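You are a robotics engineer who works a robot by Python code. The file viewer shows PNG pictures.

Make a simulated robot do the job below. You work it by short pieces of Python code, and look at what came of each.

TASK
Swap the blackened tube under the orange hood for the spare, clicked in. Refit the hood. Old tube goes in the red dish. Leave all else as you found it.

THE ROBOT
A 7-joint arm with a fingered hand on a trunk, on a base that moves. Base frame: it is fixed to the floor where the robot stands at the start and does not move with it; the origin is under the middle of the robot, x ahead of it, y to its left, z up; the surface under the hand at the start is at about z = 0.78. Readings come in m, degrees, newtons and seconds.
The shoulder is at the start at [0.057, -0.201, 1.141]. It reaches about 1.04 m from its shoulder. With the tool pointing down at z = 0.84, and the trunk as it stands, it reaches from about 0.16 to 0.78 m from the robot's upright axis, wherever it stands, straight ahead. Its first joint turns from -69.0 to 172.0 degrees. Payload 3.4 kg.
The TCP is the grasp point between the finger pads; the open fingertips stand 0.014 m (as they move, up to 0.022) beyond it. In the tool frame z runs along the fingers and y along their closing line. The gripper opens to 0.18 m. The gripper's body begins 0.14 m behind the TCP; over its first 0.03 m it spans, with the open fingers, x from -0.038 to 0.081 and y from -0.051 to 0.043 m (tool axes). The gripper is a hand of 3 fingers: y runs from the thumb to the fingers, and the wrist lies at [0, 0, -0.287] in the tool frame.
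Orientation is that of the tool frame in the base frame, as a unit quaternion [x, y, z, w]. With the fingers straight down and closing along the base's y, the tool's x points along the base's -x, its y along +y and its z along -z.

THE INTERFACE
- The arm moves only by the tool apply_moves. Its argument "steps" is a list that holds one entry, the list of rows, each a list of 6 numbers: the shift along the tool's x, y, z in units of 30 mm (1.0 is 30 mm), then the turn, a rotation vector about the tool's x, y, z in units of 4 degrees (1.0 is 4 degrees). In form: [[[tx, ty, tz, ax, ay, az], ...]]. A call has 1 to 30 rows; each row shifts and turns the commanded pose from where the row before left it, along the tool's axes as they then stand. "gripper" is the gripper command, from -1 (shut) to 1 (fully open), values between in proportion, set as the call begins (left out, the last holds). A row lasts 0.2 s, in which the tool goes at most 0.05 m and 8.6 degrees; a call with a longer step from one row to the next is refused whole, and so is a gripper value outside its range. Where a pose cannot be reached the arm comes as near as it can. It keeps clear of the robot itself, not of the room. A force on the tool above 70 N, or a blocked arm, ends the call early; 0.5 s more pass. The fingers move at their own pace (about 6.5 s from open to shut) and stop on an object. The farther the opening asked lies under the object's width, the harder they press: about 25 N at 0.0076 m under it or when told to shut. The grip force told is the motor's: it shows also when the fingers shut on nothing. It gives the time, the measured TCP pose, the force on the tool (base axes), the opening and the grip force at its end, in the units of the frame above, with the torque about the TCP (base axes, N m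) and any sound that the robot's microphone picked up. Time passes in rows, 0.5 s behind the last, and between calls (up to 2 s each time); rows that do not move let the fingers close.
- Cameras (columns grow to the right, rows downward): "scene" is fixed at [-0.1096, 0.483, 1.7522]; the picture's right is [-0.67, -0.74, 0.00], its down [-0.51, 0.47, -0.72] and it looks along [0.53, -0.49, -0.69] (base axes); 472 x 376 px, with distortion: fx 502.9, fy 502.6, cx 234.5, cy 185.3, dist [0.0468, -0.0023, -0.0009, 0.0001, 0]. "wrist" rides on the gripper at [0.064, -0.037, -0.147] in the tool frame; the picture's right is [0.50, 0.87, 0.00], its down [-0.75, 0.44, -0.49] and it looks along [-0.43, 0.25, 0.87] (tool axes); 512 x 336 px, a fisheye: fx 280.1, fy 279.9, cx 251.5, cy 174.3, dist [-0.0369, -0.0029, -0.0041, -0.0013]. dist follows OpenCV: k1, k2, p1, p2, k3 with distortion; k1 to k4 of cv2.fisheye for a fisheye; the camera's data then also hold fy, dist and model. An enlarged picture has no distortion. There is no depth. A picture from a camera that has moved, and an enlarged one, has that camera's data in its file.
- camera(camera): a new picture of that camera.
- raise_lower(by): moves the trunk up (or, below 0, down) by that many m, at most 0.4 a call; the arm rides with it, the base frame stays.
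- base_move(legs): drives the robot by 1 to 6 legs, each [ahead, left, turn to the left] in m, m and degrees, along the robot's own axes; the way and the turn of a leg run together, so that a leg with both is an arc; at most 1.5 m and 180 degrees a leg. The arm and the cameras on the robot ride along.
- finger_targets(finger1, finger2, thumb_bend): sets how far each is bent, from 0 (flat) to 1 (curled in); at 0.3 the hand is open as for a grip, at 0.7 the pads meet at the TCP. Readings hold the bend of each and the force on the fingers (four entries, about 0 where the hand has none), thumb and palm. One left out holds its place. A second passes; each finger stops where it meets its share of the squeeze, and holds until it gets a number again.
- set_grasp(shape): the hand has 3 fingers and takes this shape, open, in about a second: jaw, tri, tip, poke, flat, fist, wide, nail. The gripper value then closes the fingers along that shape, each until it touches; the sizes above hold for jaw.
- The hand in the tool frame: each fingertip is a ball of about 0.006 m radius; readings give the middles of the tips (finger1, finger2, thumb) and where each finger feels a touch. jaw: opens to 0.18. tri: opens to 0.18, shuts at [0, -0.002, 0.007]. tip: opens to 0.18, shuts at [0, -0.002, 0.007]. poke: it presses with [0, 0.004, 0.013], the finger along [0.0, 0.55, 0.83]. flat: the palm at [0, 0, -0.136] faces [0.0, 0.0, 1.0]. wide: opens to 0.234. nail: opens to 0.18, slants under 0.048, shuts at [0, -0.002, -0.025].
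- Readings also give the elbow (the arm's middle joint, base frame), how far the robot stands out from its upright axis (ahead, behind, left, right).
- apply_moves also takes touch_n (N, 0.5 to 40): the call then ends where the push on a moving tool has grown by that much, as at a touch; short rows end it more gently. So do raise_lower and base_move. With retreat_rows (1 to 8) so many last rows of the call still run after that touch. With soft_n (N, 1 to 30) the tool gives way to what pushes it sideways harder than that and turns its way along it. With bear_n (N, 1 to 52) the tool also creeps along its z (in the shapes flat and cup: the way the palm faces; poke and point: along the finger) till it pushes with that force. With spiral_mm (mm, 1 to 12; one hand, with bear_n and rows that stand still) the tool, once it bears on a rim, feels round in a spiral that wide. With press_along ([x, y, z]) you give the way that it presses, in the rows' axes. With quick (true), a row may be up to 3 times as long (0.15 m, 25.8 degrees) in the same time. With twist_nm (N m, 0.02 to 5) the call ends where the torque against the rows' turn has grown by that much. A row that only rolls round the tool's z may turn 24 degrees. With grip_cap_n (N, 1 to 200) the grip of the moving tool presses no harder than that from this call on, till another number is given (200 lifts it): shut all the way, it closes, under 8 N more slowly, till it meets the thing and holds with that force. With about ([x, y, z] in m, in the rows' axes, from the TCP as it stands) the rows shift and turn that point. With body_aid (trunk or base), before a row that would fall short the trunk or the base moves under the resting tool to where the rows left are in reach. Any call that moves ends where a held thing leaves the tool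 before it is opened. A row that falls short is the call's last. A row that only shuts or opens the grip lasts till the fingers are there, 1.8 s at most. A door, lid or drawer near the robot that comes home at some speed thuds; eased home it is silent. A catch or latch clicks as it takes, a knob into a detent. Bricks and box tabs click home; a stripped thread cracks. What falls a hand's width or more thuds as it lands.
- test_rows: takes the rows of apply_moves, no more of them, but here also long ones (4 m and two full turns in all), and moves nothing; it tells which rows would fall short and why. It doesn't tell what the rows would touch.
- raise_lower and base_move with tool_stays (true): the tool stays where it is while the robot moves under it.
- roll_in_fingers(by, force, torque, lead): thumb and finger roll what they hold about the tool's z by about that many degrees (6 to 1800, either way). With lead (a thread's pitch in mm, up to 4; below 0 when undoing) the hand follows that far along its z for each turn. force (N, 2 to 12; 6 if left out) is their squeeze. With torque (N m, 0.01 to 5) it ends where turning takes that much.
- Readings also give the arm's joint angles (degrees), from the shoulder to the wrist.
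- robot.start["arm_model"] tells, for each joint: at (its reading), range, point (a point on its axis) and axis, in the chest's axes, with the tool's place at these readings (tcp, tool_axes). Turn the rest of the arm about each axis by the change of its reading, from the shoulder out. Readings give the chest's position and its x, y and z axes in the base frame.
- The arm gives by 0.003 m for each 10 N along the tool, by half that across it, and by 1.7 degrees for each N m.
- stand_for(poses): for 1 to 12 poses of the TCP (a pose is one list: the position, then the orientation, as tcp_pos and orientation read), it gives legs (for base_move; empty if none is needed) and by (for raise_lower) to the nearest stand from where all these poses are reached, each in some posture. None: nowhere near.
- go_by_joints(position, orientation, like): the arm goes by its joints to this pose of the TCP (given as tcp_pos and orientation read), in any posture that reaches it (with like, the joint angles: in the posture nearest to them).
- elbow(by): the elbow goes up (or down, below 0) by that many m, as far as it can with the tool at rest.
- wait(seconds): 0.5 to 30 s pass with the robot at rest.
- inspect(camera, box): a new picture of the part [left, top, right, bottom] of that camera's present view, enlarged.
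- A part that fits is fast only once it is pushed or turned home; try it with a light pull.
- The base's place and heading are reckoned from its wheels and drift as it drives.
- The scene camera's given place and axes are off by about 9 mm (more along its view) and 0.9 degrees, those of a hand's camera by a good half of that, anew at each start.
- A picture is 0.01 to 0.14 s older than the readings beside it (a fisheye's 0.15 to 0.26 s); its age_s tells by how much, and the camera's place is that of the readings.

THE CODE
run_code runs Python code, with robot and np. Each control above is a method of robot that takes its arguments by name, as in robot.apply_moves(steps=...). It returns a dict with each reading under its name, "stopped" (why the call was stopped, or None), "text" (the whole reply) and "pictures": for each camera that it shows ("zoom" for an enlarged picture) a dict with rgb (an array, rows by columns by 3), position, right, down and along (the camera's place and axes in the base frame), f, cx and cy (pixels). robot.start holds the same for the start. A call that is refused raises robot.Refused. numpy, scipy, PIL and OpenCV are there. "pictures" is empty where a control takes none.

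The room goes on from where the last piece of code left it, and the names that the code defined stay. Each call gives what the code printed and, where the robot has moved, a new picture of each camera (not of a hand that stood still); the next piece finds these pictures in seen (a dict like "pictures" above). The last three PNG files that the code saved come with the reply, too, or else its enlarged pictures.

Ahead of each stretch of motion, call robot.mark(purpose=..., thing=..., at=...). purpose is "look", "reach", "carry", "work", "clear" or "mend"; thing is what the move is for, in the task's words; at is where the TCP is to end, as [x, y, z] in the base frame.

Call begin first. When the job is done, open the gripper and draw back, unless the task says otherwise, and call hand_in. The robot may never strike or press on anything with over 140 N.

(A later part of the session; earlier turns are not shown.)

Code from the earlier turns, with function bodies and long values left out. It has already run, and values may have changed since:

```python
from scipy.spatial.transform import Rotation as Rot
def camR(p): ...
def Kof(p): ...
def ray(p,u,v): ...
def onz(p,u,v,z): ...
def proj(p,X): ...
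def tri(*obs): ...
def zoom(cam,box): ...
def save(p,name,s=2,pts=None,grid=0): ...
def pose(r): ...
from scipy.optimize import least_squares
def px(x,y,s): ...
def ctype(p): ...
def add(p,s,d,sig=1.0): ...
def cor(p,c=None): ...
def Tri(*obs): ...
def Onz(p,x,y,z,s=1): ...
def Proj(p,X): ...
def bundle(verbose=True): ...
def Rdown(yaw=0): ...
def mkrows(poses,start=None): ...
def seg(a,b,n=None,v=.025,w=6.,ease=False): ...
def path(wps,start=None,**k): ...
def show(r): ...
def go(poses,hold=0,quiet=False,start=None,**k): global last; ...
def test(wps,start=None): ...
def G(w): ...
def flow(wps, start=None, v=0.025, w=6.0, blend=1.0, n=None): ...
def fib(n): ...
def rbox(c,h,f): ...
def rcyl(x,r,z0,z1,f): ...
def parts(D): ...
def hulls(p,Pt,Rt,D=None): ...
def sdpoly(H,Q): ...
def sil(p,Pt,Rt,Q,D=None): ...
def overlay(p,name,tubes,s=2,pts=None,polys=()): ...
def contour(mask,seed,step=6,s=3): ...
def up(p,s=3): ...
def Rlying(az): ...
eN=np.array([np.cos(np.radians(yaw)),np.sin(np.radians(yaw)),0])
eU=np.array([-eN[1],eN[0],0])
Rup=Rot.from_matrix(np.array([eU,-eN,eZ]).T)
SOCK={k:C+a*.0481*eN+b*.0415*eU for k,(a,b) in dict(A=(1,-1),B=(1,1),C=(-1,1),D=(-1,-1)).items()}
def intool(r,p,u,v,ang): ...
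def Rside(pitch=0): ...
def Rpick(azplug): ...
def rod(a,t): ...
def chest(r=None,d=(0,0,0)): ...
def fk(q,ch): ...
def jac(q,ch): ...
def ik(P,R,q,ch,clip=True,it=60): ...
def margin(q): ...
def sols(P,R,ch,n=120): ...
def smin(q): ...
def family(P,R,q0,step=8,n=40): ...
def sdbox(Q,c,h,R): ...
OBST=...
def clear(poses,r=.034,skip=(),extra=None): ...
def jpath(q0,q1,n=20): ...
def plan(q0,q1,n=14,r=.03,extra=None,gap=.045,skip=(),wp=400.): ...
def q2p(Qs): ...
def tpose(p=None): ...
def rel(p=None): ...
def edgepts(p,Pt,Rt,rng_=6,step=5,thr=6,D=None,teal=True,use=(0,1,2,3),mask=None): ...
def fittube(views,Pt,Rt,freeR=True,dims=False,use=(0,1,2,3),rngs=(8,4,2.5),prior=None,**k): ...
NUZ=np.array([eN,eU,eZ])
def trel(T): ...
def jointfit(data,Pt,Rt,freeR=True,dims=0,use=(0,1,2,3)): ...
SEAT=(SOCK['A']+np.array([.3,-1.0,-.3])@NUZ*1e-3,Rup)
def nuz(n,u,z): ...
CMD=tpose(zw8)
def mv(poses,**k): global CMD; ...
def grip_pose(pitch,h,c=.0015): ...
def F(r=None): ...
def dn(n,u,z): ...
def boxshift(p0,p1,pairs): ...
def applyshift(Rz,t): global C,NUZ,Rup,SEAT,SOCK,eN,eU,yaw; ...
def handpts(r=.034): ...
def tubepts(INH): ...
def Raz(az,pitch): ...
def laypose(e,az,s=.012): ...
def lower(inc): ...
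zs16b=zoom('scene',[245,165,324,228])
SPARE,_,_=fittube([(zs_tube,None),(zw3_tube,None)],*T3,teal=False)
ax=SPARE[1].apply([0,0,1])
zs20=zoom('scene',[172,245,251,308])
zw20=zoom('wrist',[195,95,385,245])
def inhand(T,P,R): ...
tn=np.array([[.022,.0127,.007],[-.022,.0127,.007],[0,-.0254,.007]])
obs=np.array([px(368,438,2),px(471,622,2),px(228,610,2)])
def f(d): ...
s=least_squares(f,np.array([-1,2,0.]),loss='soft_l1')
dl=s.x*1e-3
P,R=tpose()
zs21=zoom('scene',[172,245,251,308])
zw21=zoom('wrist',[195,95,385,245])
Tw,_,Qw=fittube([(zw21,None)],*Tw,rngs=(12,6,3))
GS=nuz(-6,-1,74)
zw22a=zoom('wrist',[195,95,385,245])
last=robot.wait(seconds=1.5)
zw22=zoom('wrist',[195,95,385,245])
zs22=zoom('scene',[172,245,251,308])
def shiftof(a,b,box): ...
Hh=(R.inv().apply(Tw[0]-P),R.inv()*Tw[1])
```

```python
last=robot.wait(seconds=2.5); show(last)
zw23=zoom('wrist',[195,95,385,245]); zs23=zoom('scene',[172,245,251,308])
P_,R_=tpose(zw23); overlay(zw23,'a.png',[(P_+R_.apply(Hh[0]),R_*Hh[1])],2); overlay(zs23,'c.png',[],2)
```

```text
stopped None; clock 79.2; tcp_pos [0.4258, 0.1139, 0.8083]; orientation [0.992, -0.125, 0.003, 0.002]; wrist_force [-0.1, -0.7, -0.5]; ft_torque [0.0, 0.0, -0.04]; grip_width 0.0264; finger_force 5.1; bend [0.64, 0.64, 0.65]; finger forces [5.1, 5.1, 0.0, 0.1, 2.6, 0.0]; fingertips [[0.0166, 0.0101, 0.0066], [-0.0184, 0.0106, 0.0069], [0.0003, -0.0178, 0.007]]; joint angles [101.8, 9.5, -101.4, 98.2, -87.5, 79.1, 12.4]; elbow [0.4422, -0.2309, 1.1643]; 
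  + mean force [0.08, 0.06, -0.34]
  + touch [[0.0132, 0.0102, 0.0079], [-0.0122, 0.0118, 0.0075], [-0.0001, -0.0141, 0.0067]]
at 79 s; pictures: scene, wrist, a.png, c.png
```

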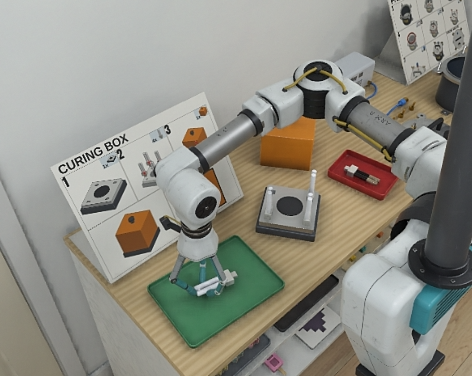

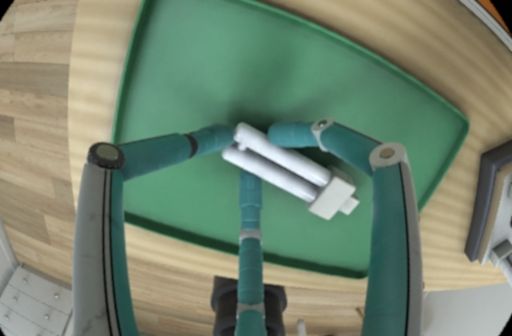

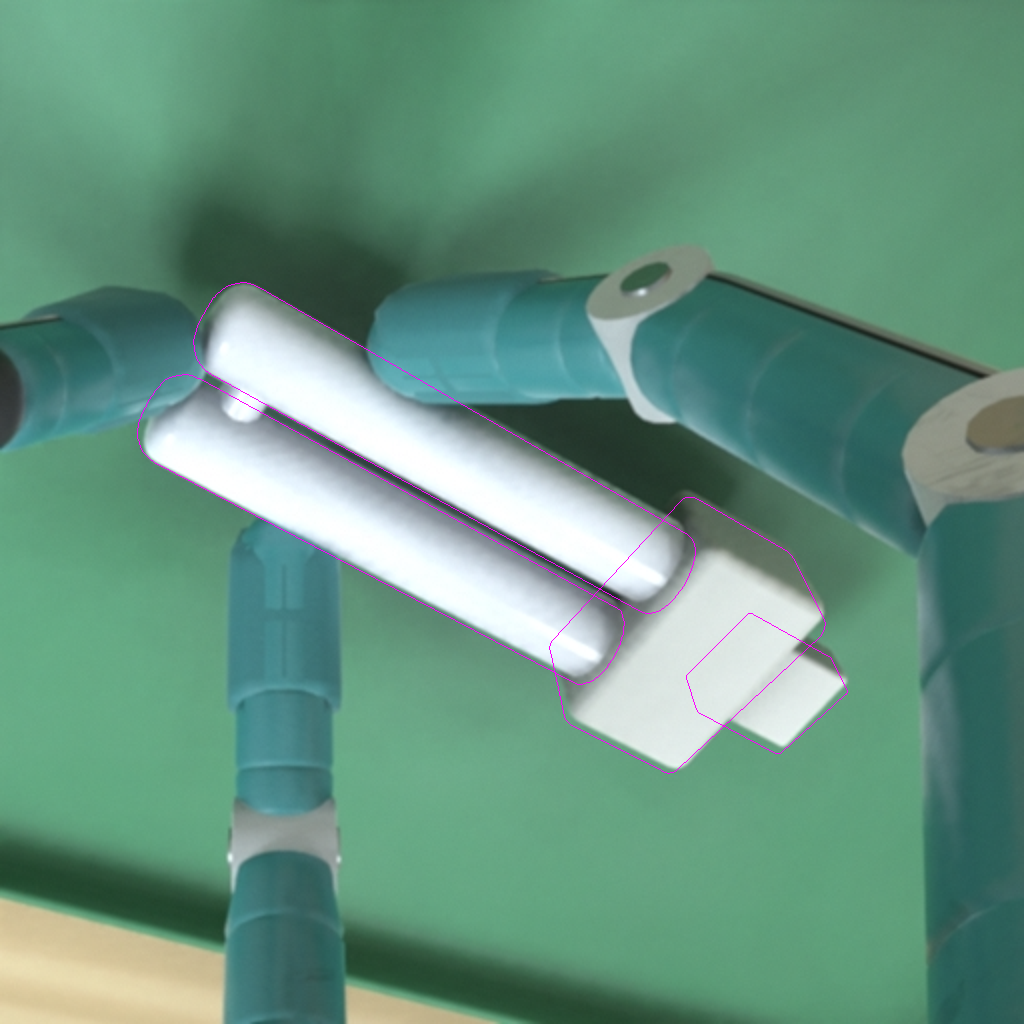

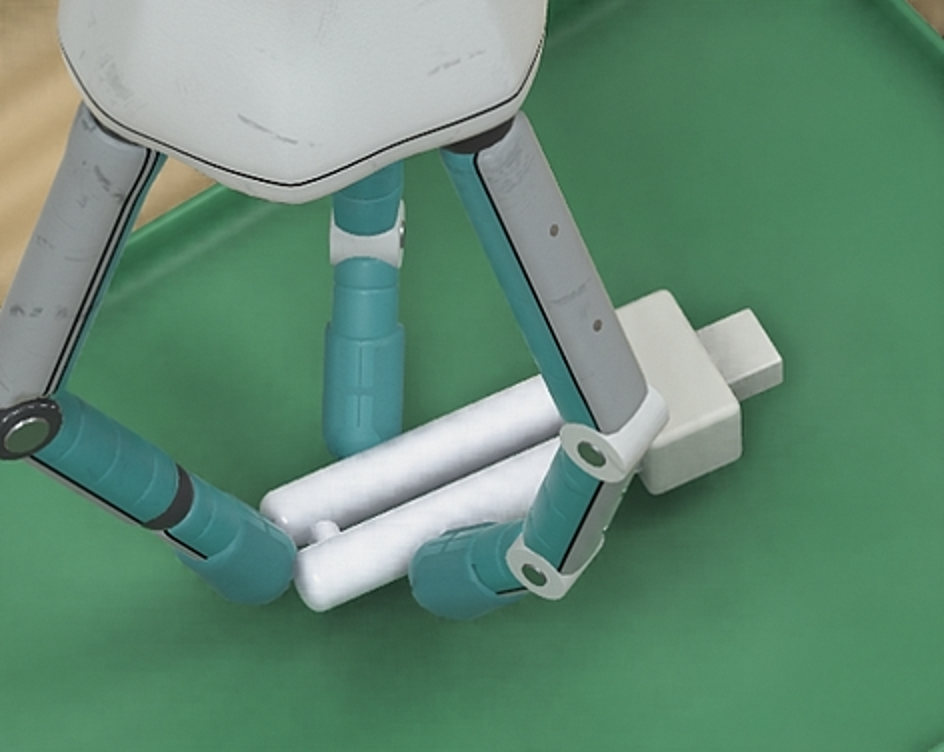

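```python
# tube in the tool frame
a_=np.array([0.003,-1,.024]);a_/=np.linalg.norm(a_); x_=np.array([-1,0,0.]);x_-=a_*(x_@a_);x_/=np.linalg.norm(x_)
INH=(np.array([0,.0733,.0055]),Rot.from_matrix(np.array([x_,np.cross(a_,x_),a_]).T)); TP=tubepts(INH)
def handfor(Pt,Rt,H=None):
    H=H or INH; R=Rt*H[1].inv(); return Pt-R.apply(H[0]),R
OBST.pop('A',None); ch=chest()
OBST['tray']=(np.array([.415,.078,.785]),np.array([.095,.13,.007]),Rot.from_euler('z',-4,degrees=True))
PI1=handfor(SEAT[0]+[0,0,.065],Rup); PI2=handfor(SEAT[0]+[0,0,.0245],Rup)
UP=(CMD[0]+[0,0,.03],CMD[1])
qs=ik(*UP,last['joint angles'],ch); qe=ik(*PI1,[84,92,-108,122,-117,-28,8],ch); print(qs,qe)
Qs=plan(qs,qe,n=16,wp=900,gap=.04,r=.02,extra=TP); jp=q2p(Qs)
for q,(p,R_) in zip(Qs,jp): print(np.round(q),round(smin(q),3),p,R_.apply([0,0,1]),fk(q,ch)[2][5])
PATH5=flow([UP]+jp[1:-1]+[PI1,PI2],start=CMD,v=.023,w=5.5,blend=.7); print(len(PATH5),clear(PATH5[2:],r=.02,extra=TP))
if len(PATH5)>30: PATH5=flow([UP]+jp[1:-1]+[PI1,PI2],start=CMD,v=.023,w=5.5,blend=.7,n=30)
rows=np.array(mkrows(PATH5,CMD)); print(np.linalg.norm(rows[:,:3],axis=1).max()*.03,np.linalg.norm(rows[:,3:],axis=1).max()*4)
r=test(PATH5,start=CMD)
```

```text
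[103.9302  10.4065 -99.4232  98.2032 -84.829   81.0736  11.1838] [  82.6278   94.4172 -109.8803  123.6075 -113.2742  -30.2367    3.0036]
[104.  10. -99.  98. -85.  81.  11.] 0.142 [0.4265 0.114  0.8406] [ 0.0053 -0.0039 -1.    ] [0.4249 0.1151 1.1279]
[105.  18. -99. 103. -85.  76.  11.] 0.139 [0.4382 0.0956 0.8532] [ 0.0289  0.0946 -0.9951] [0.4298 0.0685 1.1391]
[106.  25. -99. 108. -86.  70.  10.] 0.132 [0.4498 0.0772 0.8653] [ 0.0631  0.1971 -0.9783] [0.4316 0.0206 1.1463]
[ 107.   33. -100.  112.  -87.   64.   10.] 0.122 [0.4614 0.0588 0.877 ] [ 0.1075  0.299  -0.9482] [ 0.4305 -0.0271  1.1493]
[ 107.   40. -100.  116.  -88.   58.   10.] 0.109 [0.4729 0.0401 0.8885] [ 0.1617  0.3966 -0.9036] [ 0.4264 -0.0738  1.148 ]
[ 107.   48. -101.  120.  -90.   51.    9.] 0.095 [0.4843 0.0212 0.8998] [ 0.2254  0.4863 -0.8442] [ 0.4195 -0.1184  1.1423]
[ 107.   55. -102.  122.  -92.   44.    9.] 0.081 [0.4955 0.0019 0.911 ] [ 0.2979  0.5644 -0.7699] [ 0.4099 -0.1601  1.1322]
[ 106.   62. -103.  125.  -94.   36.    9.] 0.065 [ 0.5064 -0.0178  0.9222] [ 0.3768  0.6274 -0.6814] [ 0.3981 -0.198   1.1179]
[ 104.   69. -104.  127.  -96.   28.    8.] 0.049 [ 0.5167 -0.0382  0.9331] [ 0.4584  0.6729 -0.5805] [ 0.385  -0.2314  1.0998]
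[ 102.   74. -105.  128.  -98.   18.    7.] 0.033 [ 0.5262 -0.0593  0.9437] [ 0.5376  0.6998 -0.4704] [ 0.3718 -0.2603  1.0788]
[  99.   79. -106.  128. -101.    9.    6.] 0.016 [ 0.5344 -0.0813  0.9538] [ 0.6089  0.708  -0.3578] [ 0.3595 -0.2846  1.0566]
[  96.   83. -107.  127. -103.    0.    5.] 0.004 [ 0.5407 -0.1042  0.963 ] [ 0.6681  0.6995 -0.2537] [ 0.3488 -0.305   1.0359]
[  94.   86. -107.  127. -106.   -7.    4.] 0.013 [ 0.5443 -0.1279  0.9704] [ 0.7136  0.68   -0.1686] [ 0.3393 -0.3231  1.0188]
[  91.   88. -107.  126. -108.  -12.    3.] 0.023 [ 0.5442 -0.1518  0.9746] [ 0.7472  0.6559 -0.1073] [ 0.3295 -0.3402  1.0054]
[  89.   91. -107.  126. -110.  -16.    2.] 0.03 [ 0.5383 -0.1755  0.9742] [ 0.7752  0.6279 -0.0698] [ 0.3157 -0.3558  0.9943]
[  86.   94. -108.  126. -112.  -22.    3.] 0.04 [ 0.5298 -0.1974  0.9673] [ 0.7971  0.6032 -0.0293] [ 0.3008 -0.3706  0.9757]
[  83.   94. -110.  124. -113.  -30.    3.] 0.054 [ 0.5199 -0.2168  0.9541] [0.8101 0.5858 0.024 ] [ 0.2871 -0.385   0.9472]
29 {'hood': (0.083, 26), 'knob': (0.15, 23), 'plate': (0.01, 26), 'card': (0.082, 19), 'B': (0.032, 26), 'C': (0.012, 26), 'D': (0.018, 26), 'dn': (0.059, 26), 'df': (0.111, 26), 'dl': (0.059, 26), 'dr': (0.139, 26), 'table': (0.044, 0), 'old': (0.095, 26), 'tray': (0.034, 0)}
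0.019954915912823994 5.326528279171327
every row is in reach
fingertips at the last pose, as now bent (base frame): [[0.534, -0.227, 0.901], [0.513, -0.199, 0.9], [0.523, -0.214, 0.929]]
at 79 s; pictures: scene, wrist
```

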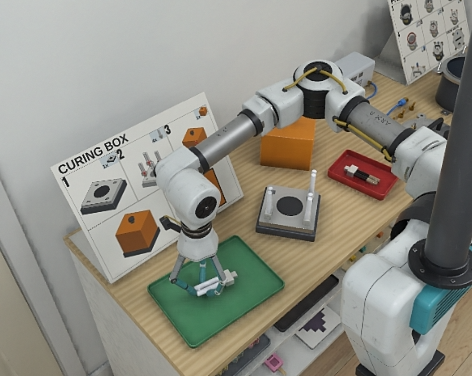

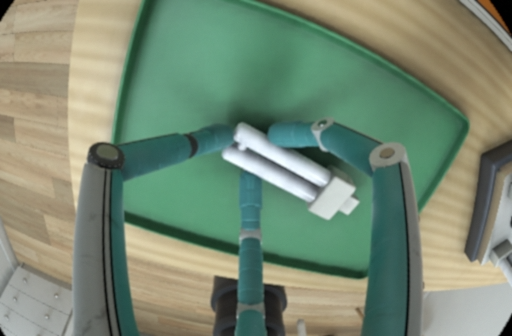

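```python
robot.mark(purpose='carry',thing='spare tube',at=[float(x) for x in handfor(*SEAT)[0]])
r=mv(PATH5); rel(); print(NUZ@(CMD[0]-SOCK['A'])*1e3)
P,R=tpose(); TT=(P+R.apply(INH[0]),R*INH[1])
def sockpoly(w=.0074,t=.0045,z=0): return [SEAT[0]+a*w*eU+b*t*eN+[0,0,z] for a,b in((1,1),(1,-1),(-1,-1),(-1,1))]
zs24=zoom('scene',[238,143,317,206]); overlay(zs24,'a.png',[TT],3,polys=[sockpoly()]); overlay(zs24,'c.png',[],3)
zw24=zoom('wrist',[195,95,405,265]); overlay(zw24,'b.png',[TT],2,polys=[sockpoly()])
```

```text
stopped None; clock 85.6; tcp_pos [0.5164, -0.2174, 0.911]; orientation [-0.621, 0.317, -0.326, 0.638]; wrist_force [-0.3, -0.2, -0.1]; ft_torque [0.02, 0.0, 0.0]; grip_width 0.0263; finger_force 5.1; bend [0.64, 0.64, 0.65]; finger forces [5.3, 5.3, 0.1, 0.0, 2.4, 0.1]; fingertips [[0.0166, 0.0101, 0.0066], [-0.0184, 0.0106, 0.0069], [0.0003, -0.0178, 0.007]]; joint angles [62.8, 89.9, -97.7, 120.1, -110.8, -36.9, -3.3]; elbow [0.0826, -0.5875, 1.121]; 
  + touch [[0.013, 0.0097, 0.0071], [-0.0131, 0.0106, 0.0088], [0.0006, -0.014, 0.0064]]
  + joints allow a turn about the tool's z of [170.0, -170.0]
N,U,Z [-11.   -0.6  93.8] rot about N,U,Z [-0.17 -1.59  0.23]
[-6.9571 -0.7806 97.3466]
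at 86 s; pictures: scene, wrist, a.png, c.png, b.png
```

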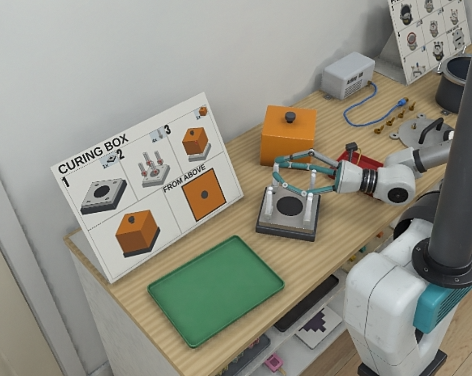

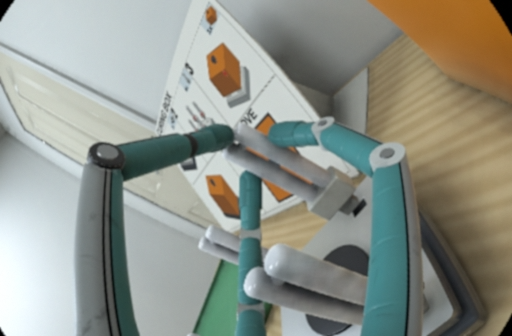

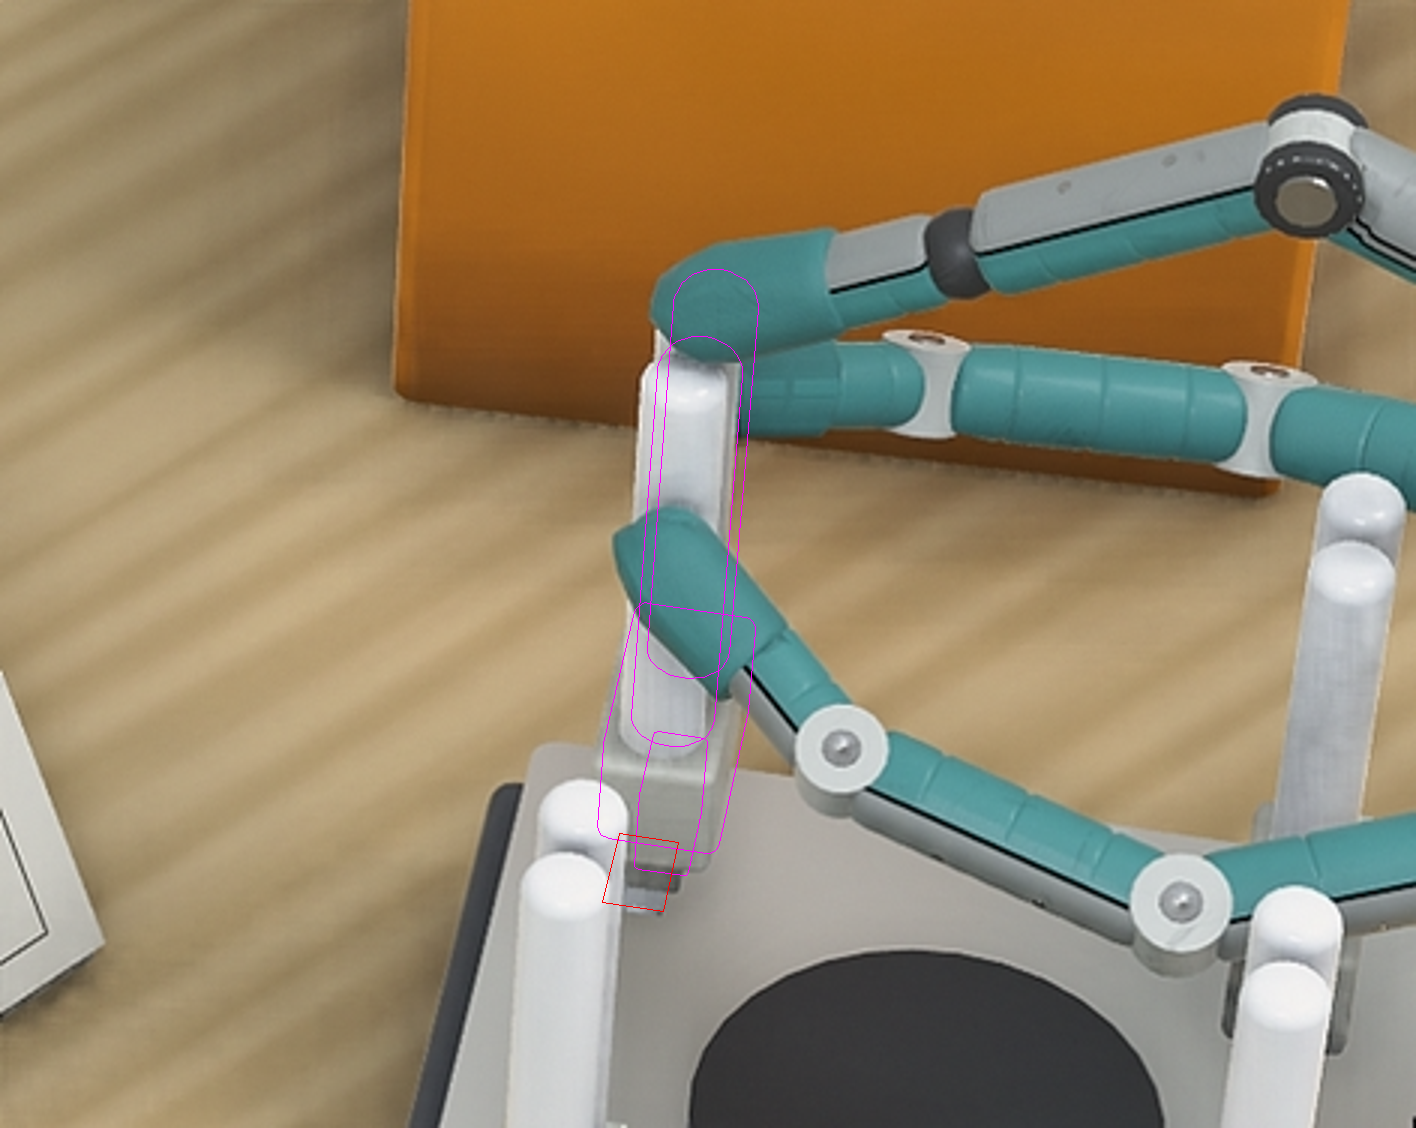

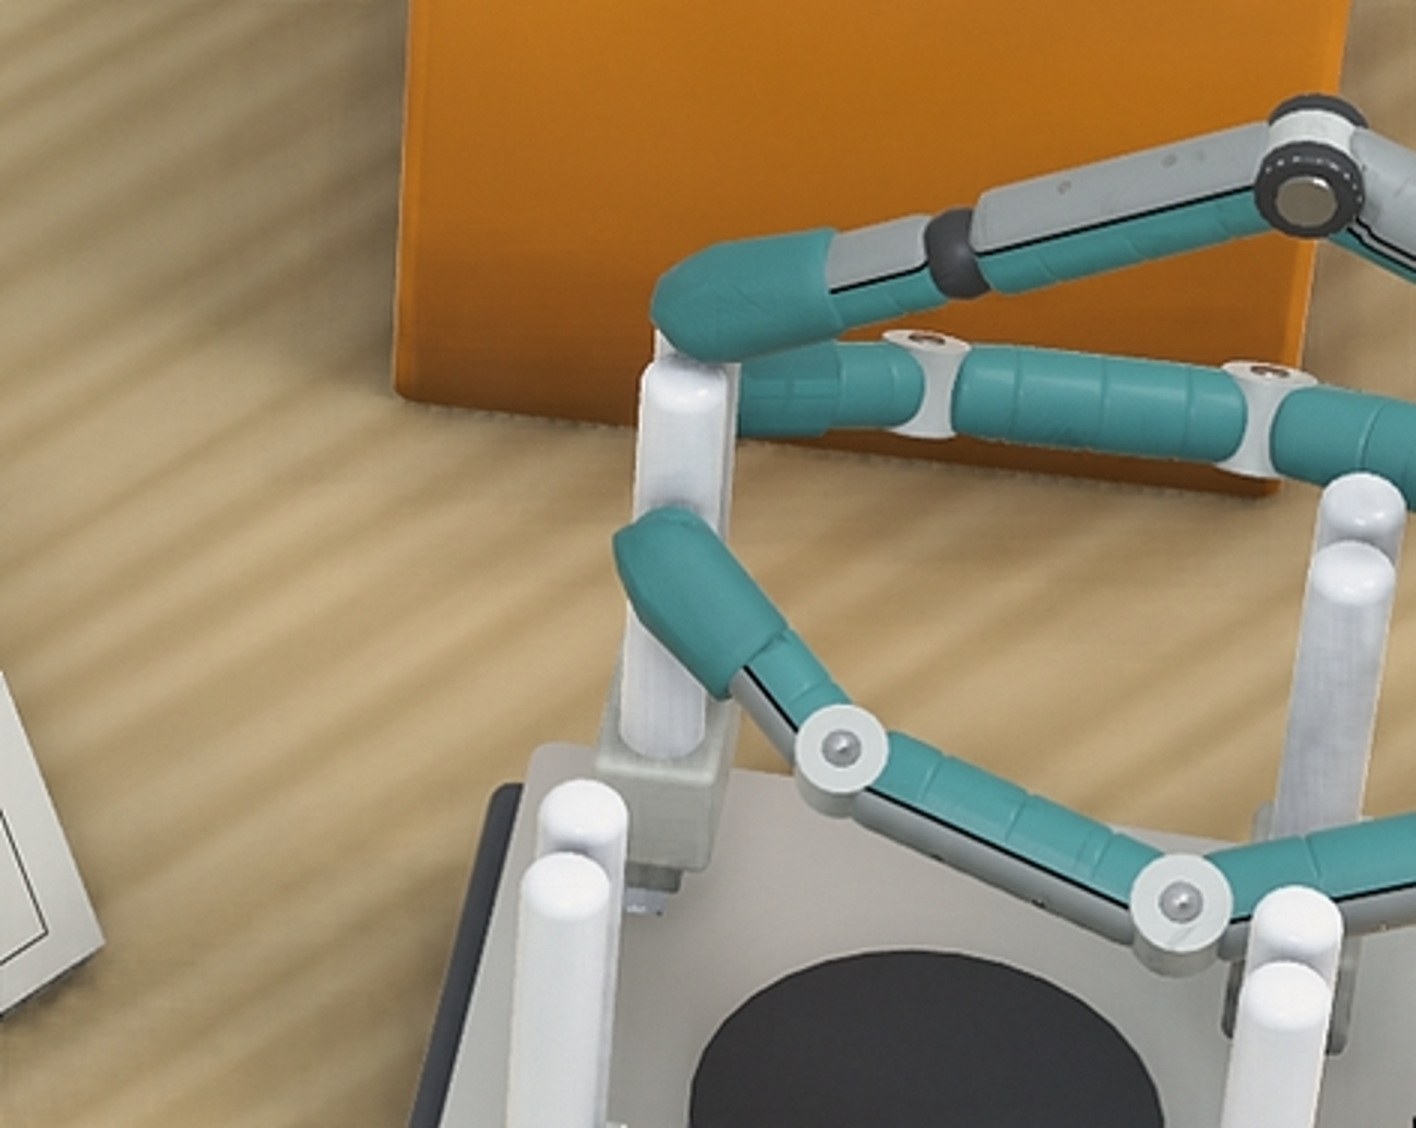

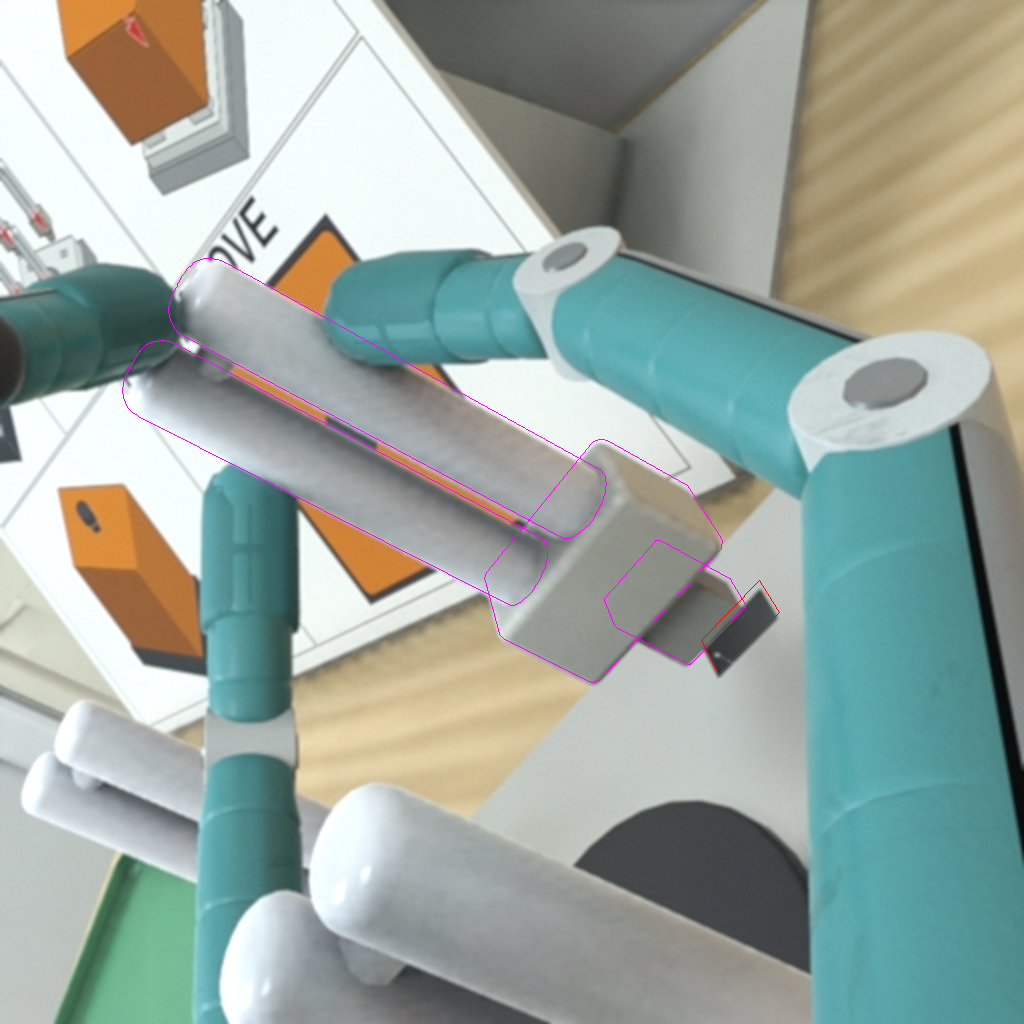

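```python
zw24b=zoom('wrist',[298,162,378,232]); overlay(zw24b,'a.png',[],2)
zs24b=zoom('scene',[260,176,290,200]); overlay(zs24b,'b.png',[],3)
zs24c=zoom('scene',[256,156,300,200]); overlay(zs24c,'c.png',[],3)
print(Proj(zw24b,sockpoly())*2+.5); print(Proj(zs16b,sockpoly())*3+1)
for x_,y_ in ((554,454),(537,523)): print(NUZ@(Onz(zs16b,x_,y_,SEAT[0][2],3)-SEAT[0])*1e3)
```

```text
[[652.353  651.6489]
 [695.5905 737.7719]
 [855.8846 576.1942]
 [804.9612 493.5975]]
[[477.9866 508.9128]
 [538.2049 518.0996]
 [554.0847 449.1243]
 [494.3144 440.081 ]]
[-4.6508 -6.379   0.    ]
[-4.4889  8.4452  0.    ]
at 86 s; pictures: a.png, b.png, c.png
```

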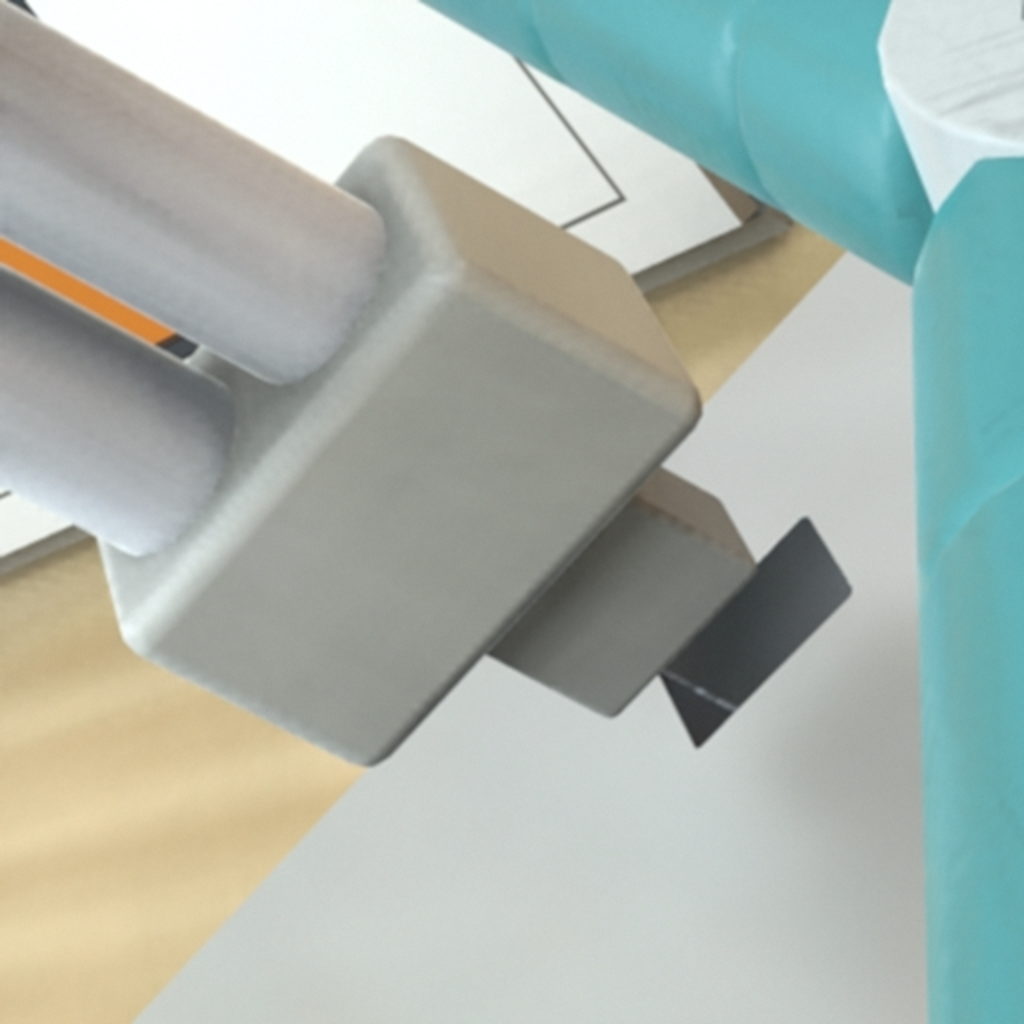

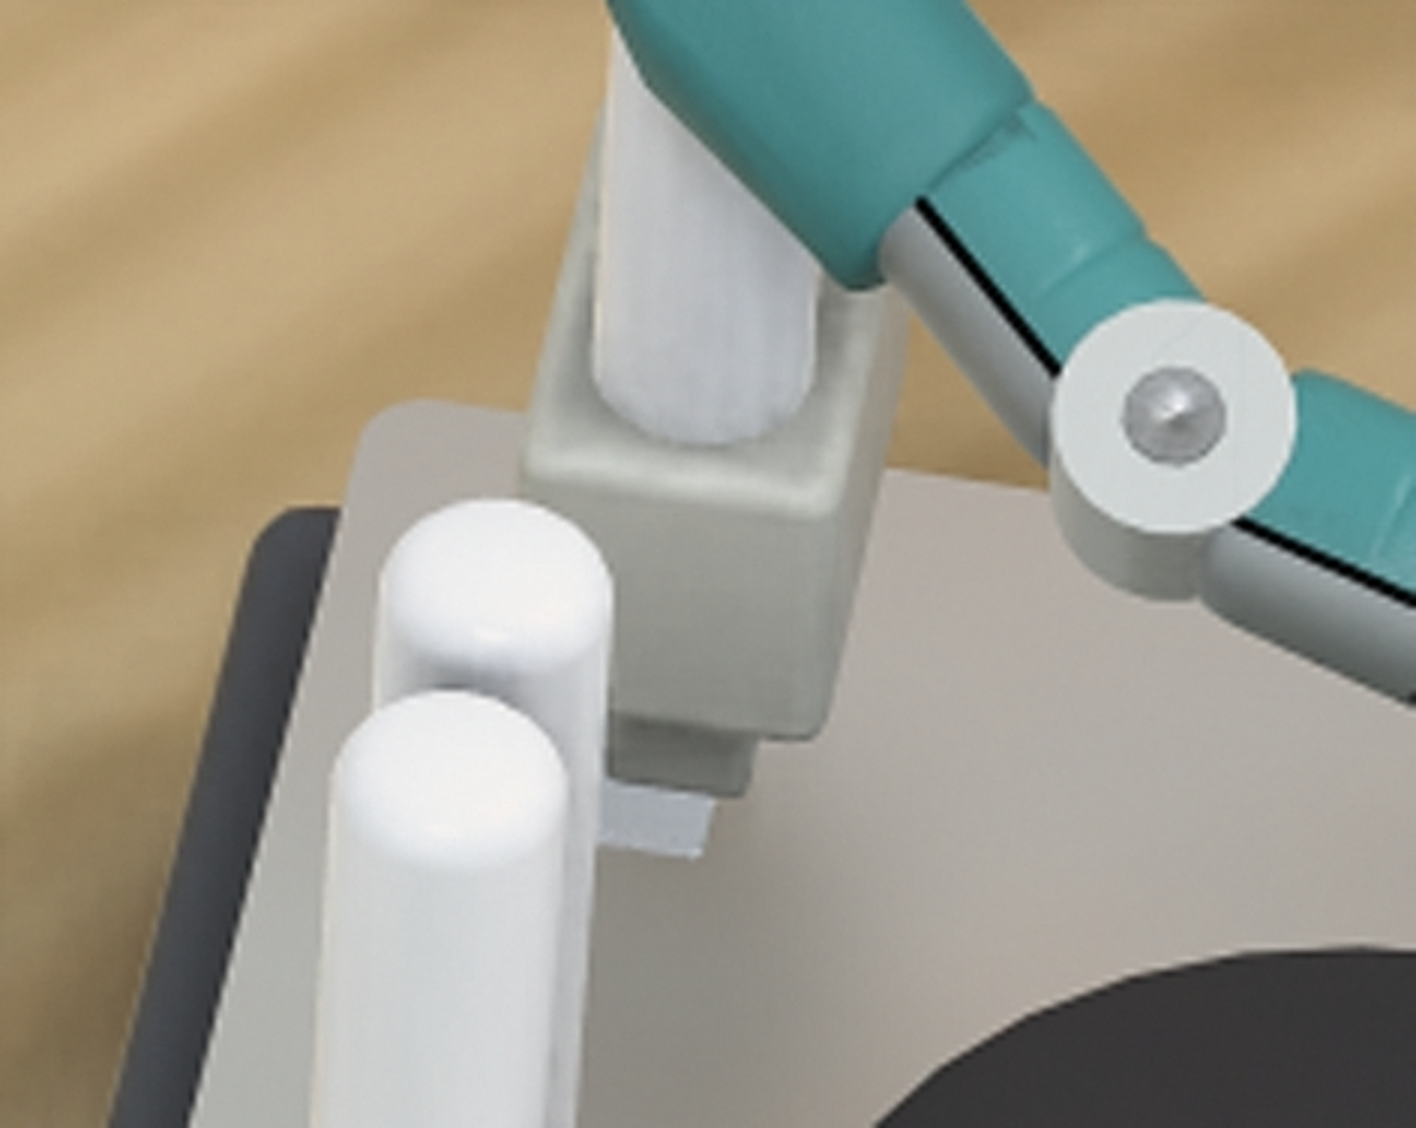

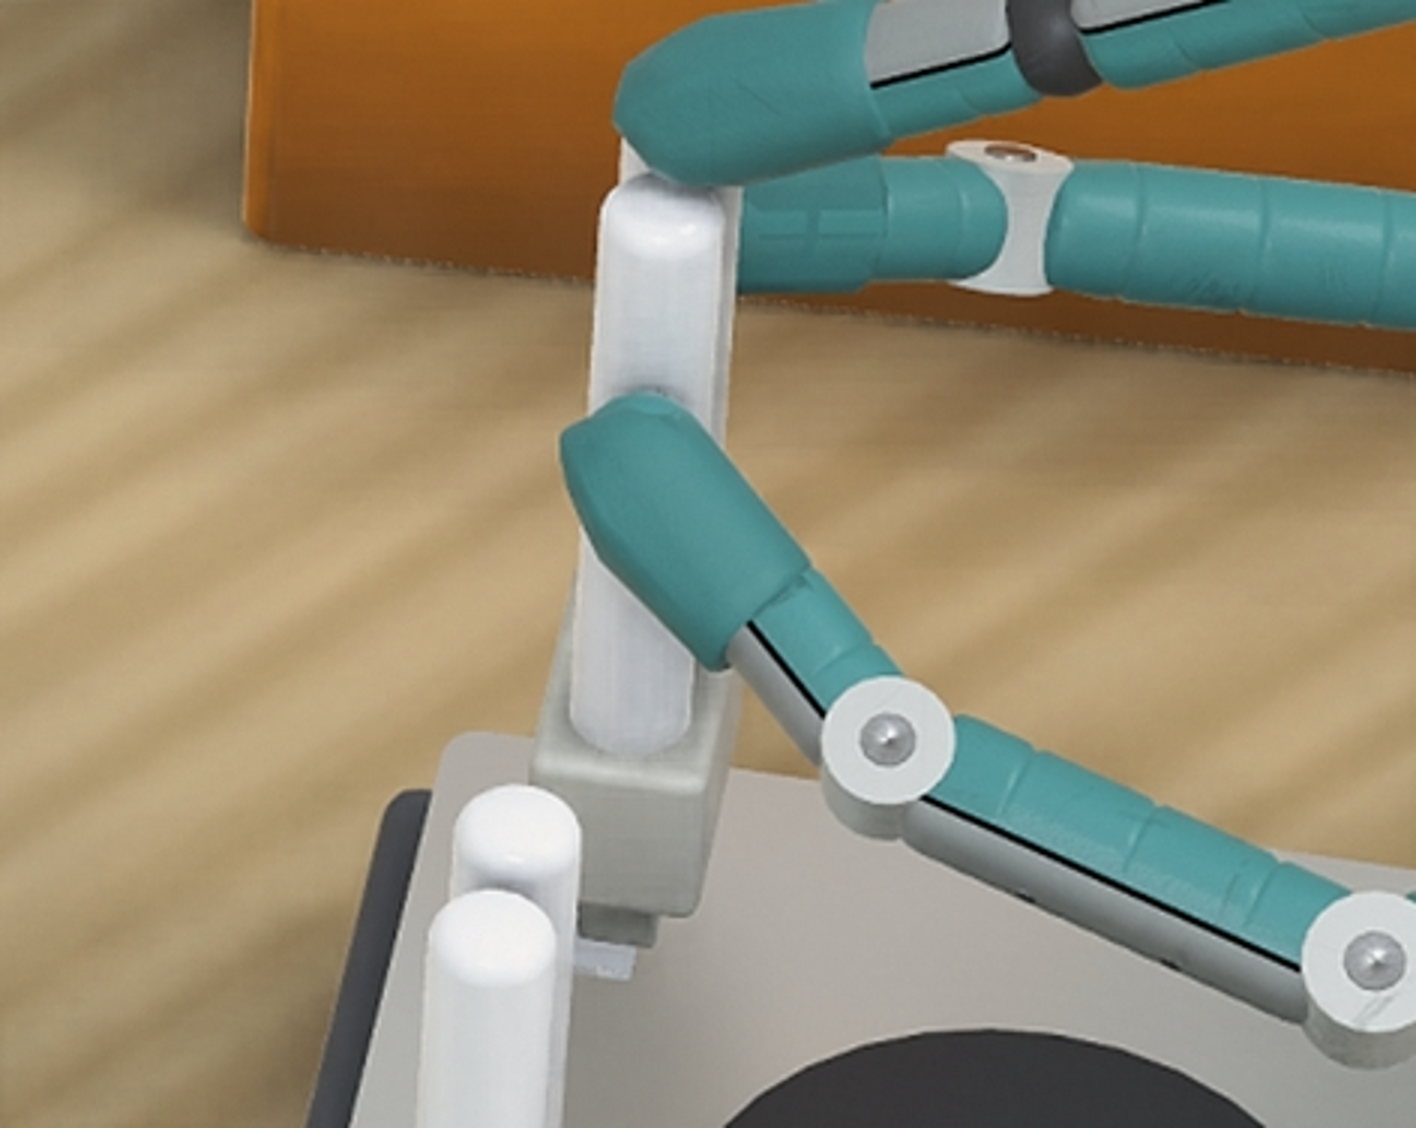

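```python
HOLE=SEAT[0]+dn(0,1.0,0)
def solve(wpic,wsock,wplug,spts,sils,T0,fixd=None):
    # keys (a,b): a along U, b along N
    def un(x): return T0[0]+x[:3]*1e-3,Rot.from_rotvec(x[3:6]*1e-2)*T0[1],x[6:9]*1e-3,x[9:]*1e-3
    def f(x,sep=False):
        Pt,Rt,d,(sw,st_,pw,pt_,ph,hn)=un(x); r=[]
        so=lambda k:HOLE+hn*eN+k[0]*sw*eU+k[1]*st_*eN
        pl=lambda k:Pt+Rt.apply([k[0]*pw,-k[1]*pt_,-ph])
        r.append(np.concatenate([Proj(wpic,so(k)-d)[0]-px(*v,2) for k,v in wsock.items()])/.5)
        r.append(np.concatenate([Proj(wpic,pl(k)-d)[0]-px(*v,2) for k,v in wplug.items()])/.5)
        r.append(np.concatenate([(Proj(p,(so if w=='s' else pl)(k))[0]-px(*v,3))/sg for p,w,k,v,sg in spts]))
        for p,Q,sg in sils:
            Hs=hulls(p,Pt-(d if ctype(p)=='w' else 0),Rt); r.append(np.min([np.abs(sdpoly(Hs[i],Q)) for i in(0,2,3)],0)/sg)
        r.append(d/.003); r.append((x[9:]-D0)/(.3 if fixd is None else .02))
        return r if sep else np.concatenate(r)
    D0=np.array([7.4,4.4,7,4,13.5,0]) if fixd is None else fixd
    s=least_squares(f,np.r_[np.zeros(9),D0],loss='soft_l1',f_scale=2,max_nfev=60); Pt,Rt,d,dm=un(s.x)
    print('rms',[round(float(np.sqrt(np.mean(a**2))),2) for a in f(s.x,True)],'hand offset NUZ',NUZ@d*1e3,'dims',s.x[9:])
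    tip=Pt+Rt.apply([0,0,-dm[4]]); hole=HOLE+dm[5]*eN; print('tip-hole NUZ',np.round(NUZ@(tip-hole)*1e3,2),'rot NUZ',np.round(NUZ@np.degrees((Rt*Rup.inv()).as_rotvec()),2),'sd',np.sqrt(np.diag(np.linalg.pinv(s.jac.T@s.jac)))[:6])
    return (Pt,Rt),d,s.x[9:],tip,hole
Qw=edgepts(zw24,*TT,3,use=(0,2,3))
Qs=np.array([px(*v,3) for v in [(601,215),(590,400),(580,560),(570,700),(742,195),(727,450),(621,150),(530,770),(555,660),(741,700),(698,905),(670,916),(600,906),(725,235),(692,690),(630,179)]])
T0=(TT[0]+dn(1,0,-2),TT[1])
TS,dh,DM,tip,hole=solve(zw24b,{(1,-1):(697,749),(-1,-1):(853,592),(-1,1):(807,516)},{(1,-1):(613,719),(-1,-1):(760,570),(-1,1):(720,499)},
  [(zs24b,'p',(1,-1),(745,799),.6),(zs24b,'p',(1,1),(607,779),1.2),(zs24b,'s',(1,-1),(701,859),.6),(zs16b,'s',(-1,-1),(554,454),.4)],[(zw24,Qw,3),(zs24c,Qs,.6)],T0)
overlay(zs24c,'a.png',[TS],3);overlay(zw24,'b.png',[(TS[0]-dh,TS[1])],2,Qw)
P,R=tpose(); inhand(TS,P+dh,R)
```

```text
rms [1.1, 1.54, 6.55, 0.31, 1.16, 0.49, 2.98] hand offset NUZ [ 1.2776  1.4111 -1.6938] dims [ 7.1253  3.9674  6.7928  3.7877 12.9349 -2.0326]
tip-hole NUZ [-0.68  1.23  6.14] rot NUZ [0.23 0.23 0.36] sd [0.0805 0.0873 0.1485 0.1644 0.1156 0.5312]
in tool mm: at 60 [-0.2 13.5  7.2] at 83 [ 0.  -9.5  7.9] plug [-0.7 87.   4.8] axis [ 0.0071 -0.9995  0.0317] wide [-1.     -0.0071 -0.0022]
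at 86 s; pictures: a.png, b.png
```

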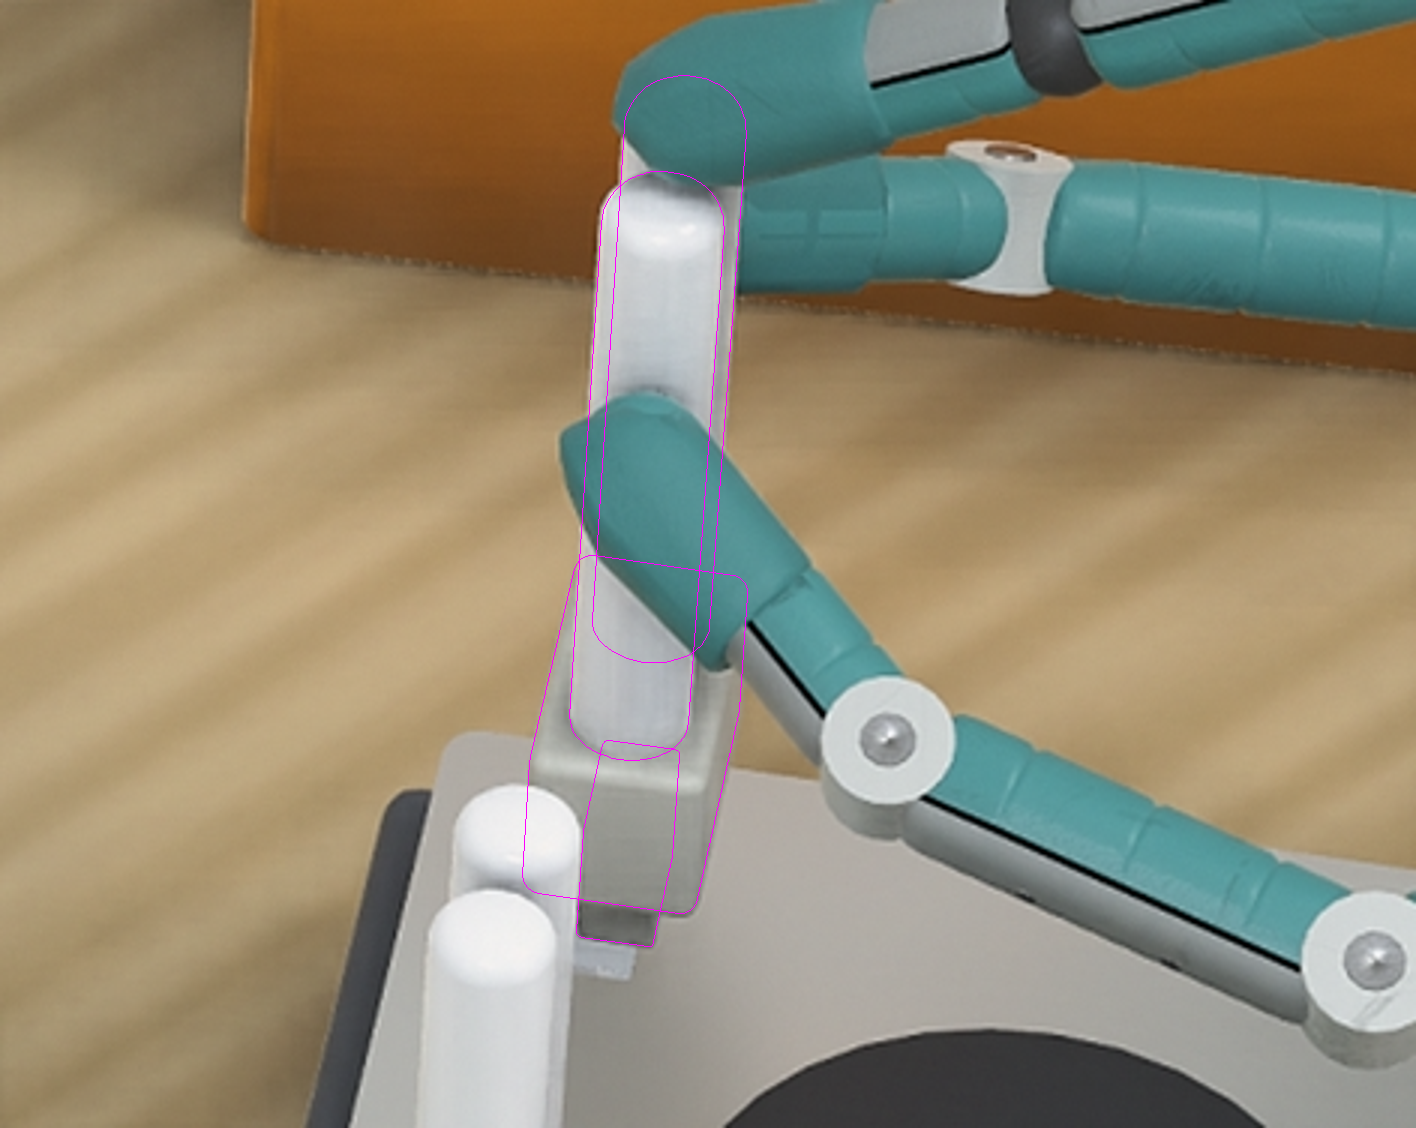

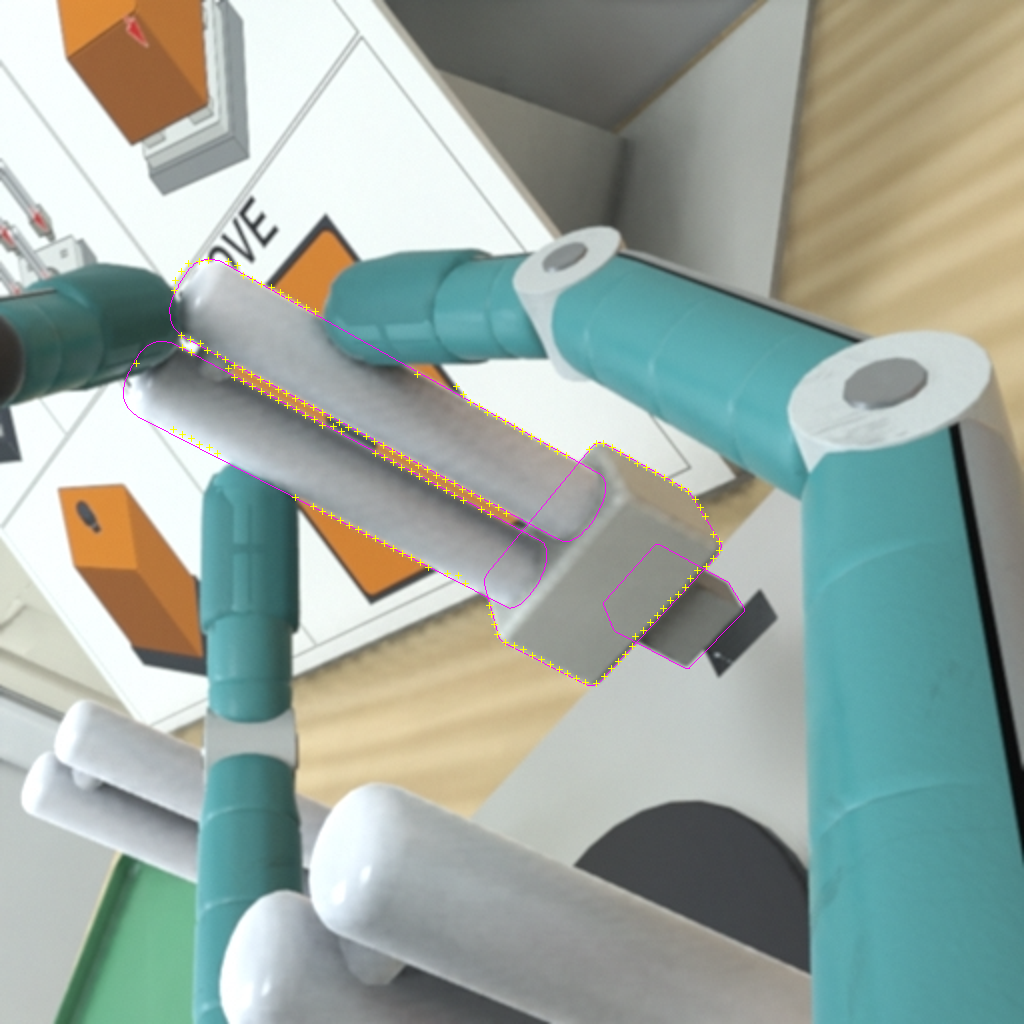

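```python
print(zw24b['age_s'],zs24b['age_s'])
last=robot.wait(seconds=.5); show(last); rel()
zw25b=zoom('wrist',[298,162,378,232]); overlay(zw25b,'a.png',[],2)
zs25b=zoom('scene',[260,176,290,200]); overlay(zs25b,'b.png',[],3)
zs25c=zoom('scene',[256,156,300,200]); overlay(zs25c,'c.png',[TS],2)
zw25=zoom('wrist',[195,95,405,265])
```

```text
0.23 0.042
stopped None; clock 86.1; tcp_pos [0.5165, -0.2174, 0.9107]; orientation [-0.622, 0.317, -0.326, 0.638]; wrist_force [0.6, 0.0, -0.9]; ft_torque [-0.04, -0.02, 0.03]; grip_width 0.0263; finger_force 5.0; bend [0.64, 0.64, 0.65]; finger forces [5.4, 5.3, 0.1, 0.0, 2.5, 0.0]; fingertips [[0.0166, 0.0101, 0.0066], [-0.0184, 0.0106, 0.0069], [0.0003, -0.0178, 0.007]]; joint angles [62.8, 89.9, -97.7, 120.1, -110.8, -36.8, -3.4]; elbow [0.0826, -0.5875, 1.121]; 
  + mean force [-0.18, 0.24, -0.07]
  + touch [[0.0129, 0.01, 0.0079], [-0.0125, 0.0113, 0.0077], [0.0001, -0.0142, 0.0072]]
N,U,Z [-10.8  -0.6  93.6] rot about N,U,Z [-0.18 -1.54  0.22]
at 86 s; pictures: scene, wrist, a.png, b.png, c.png
```

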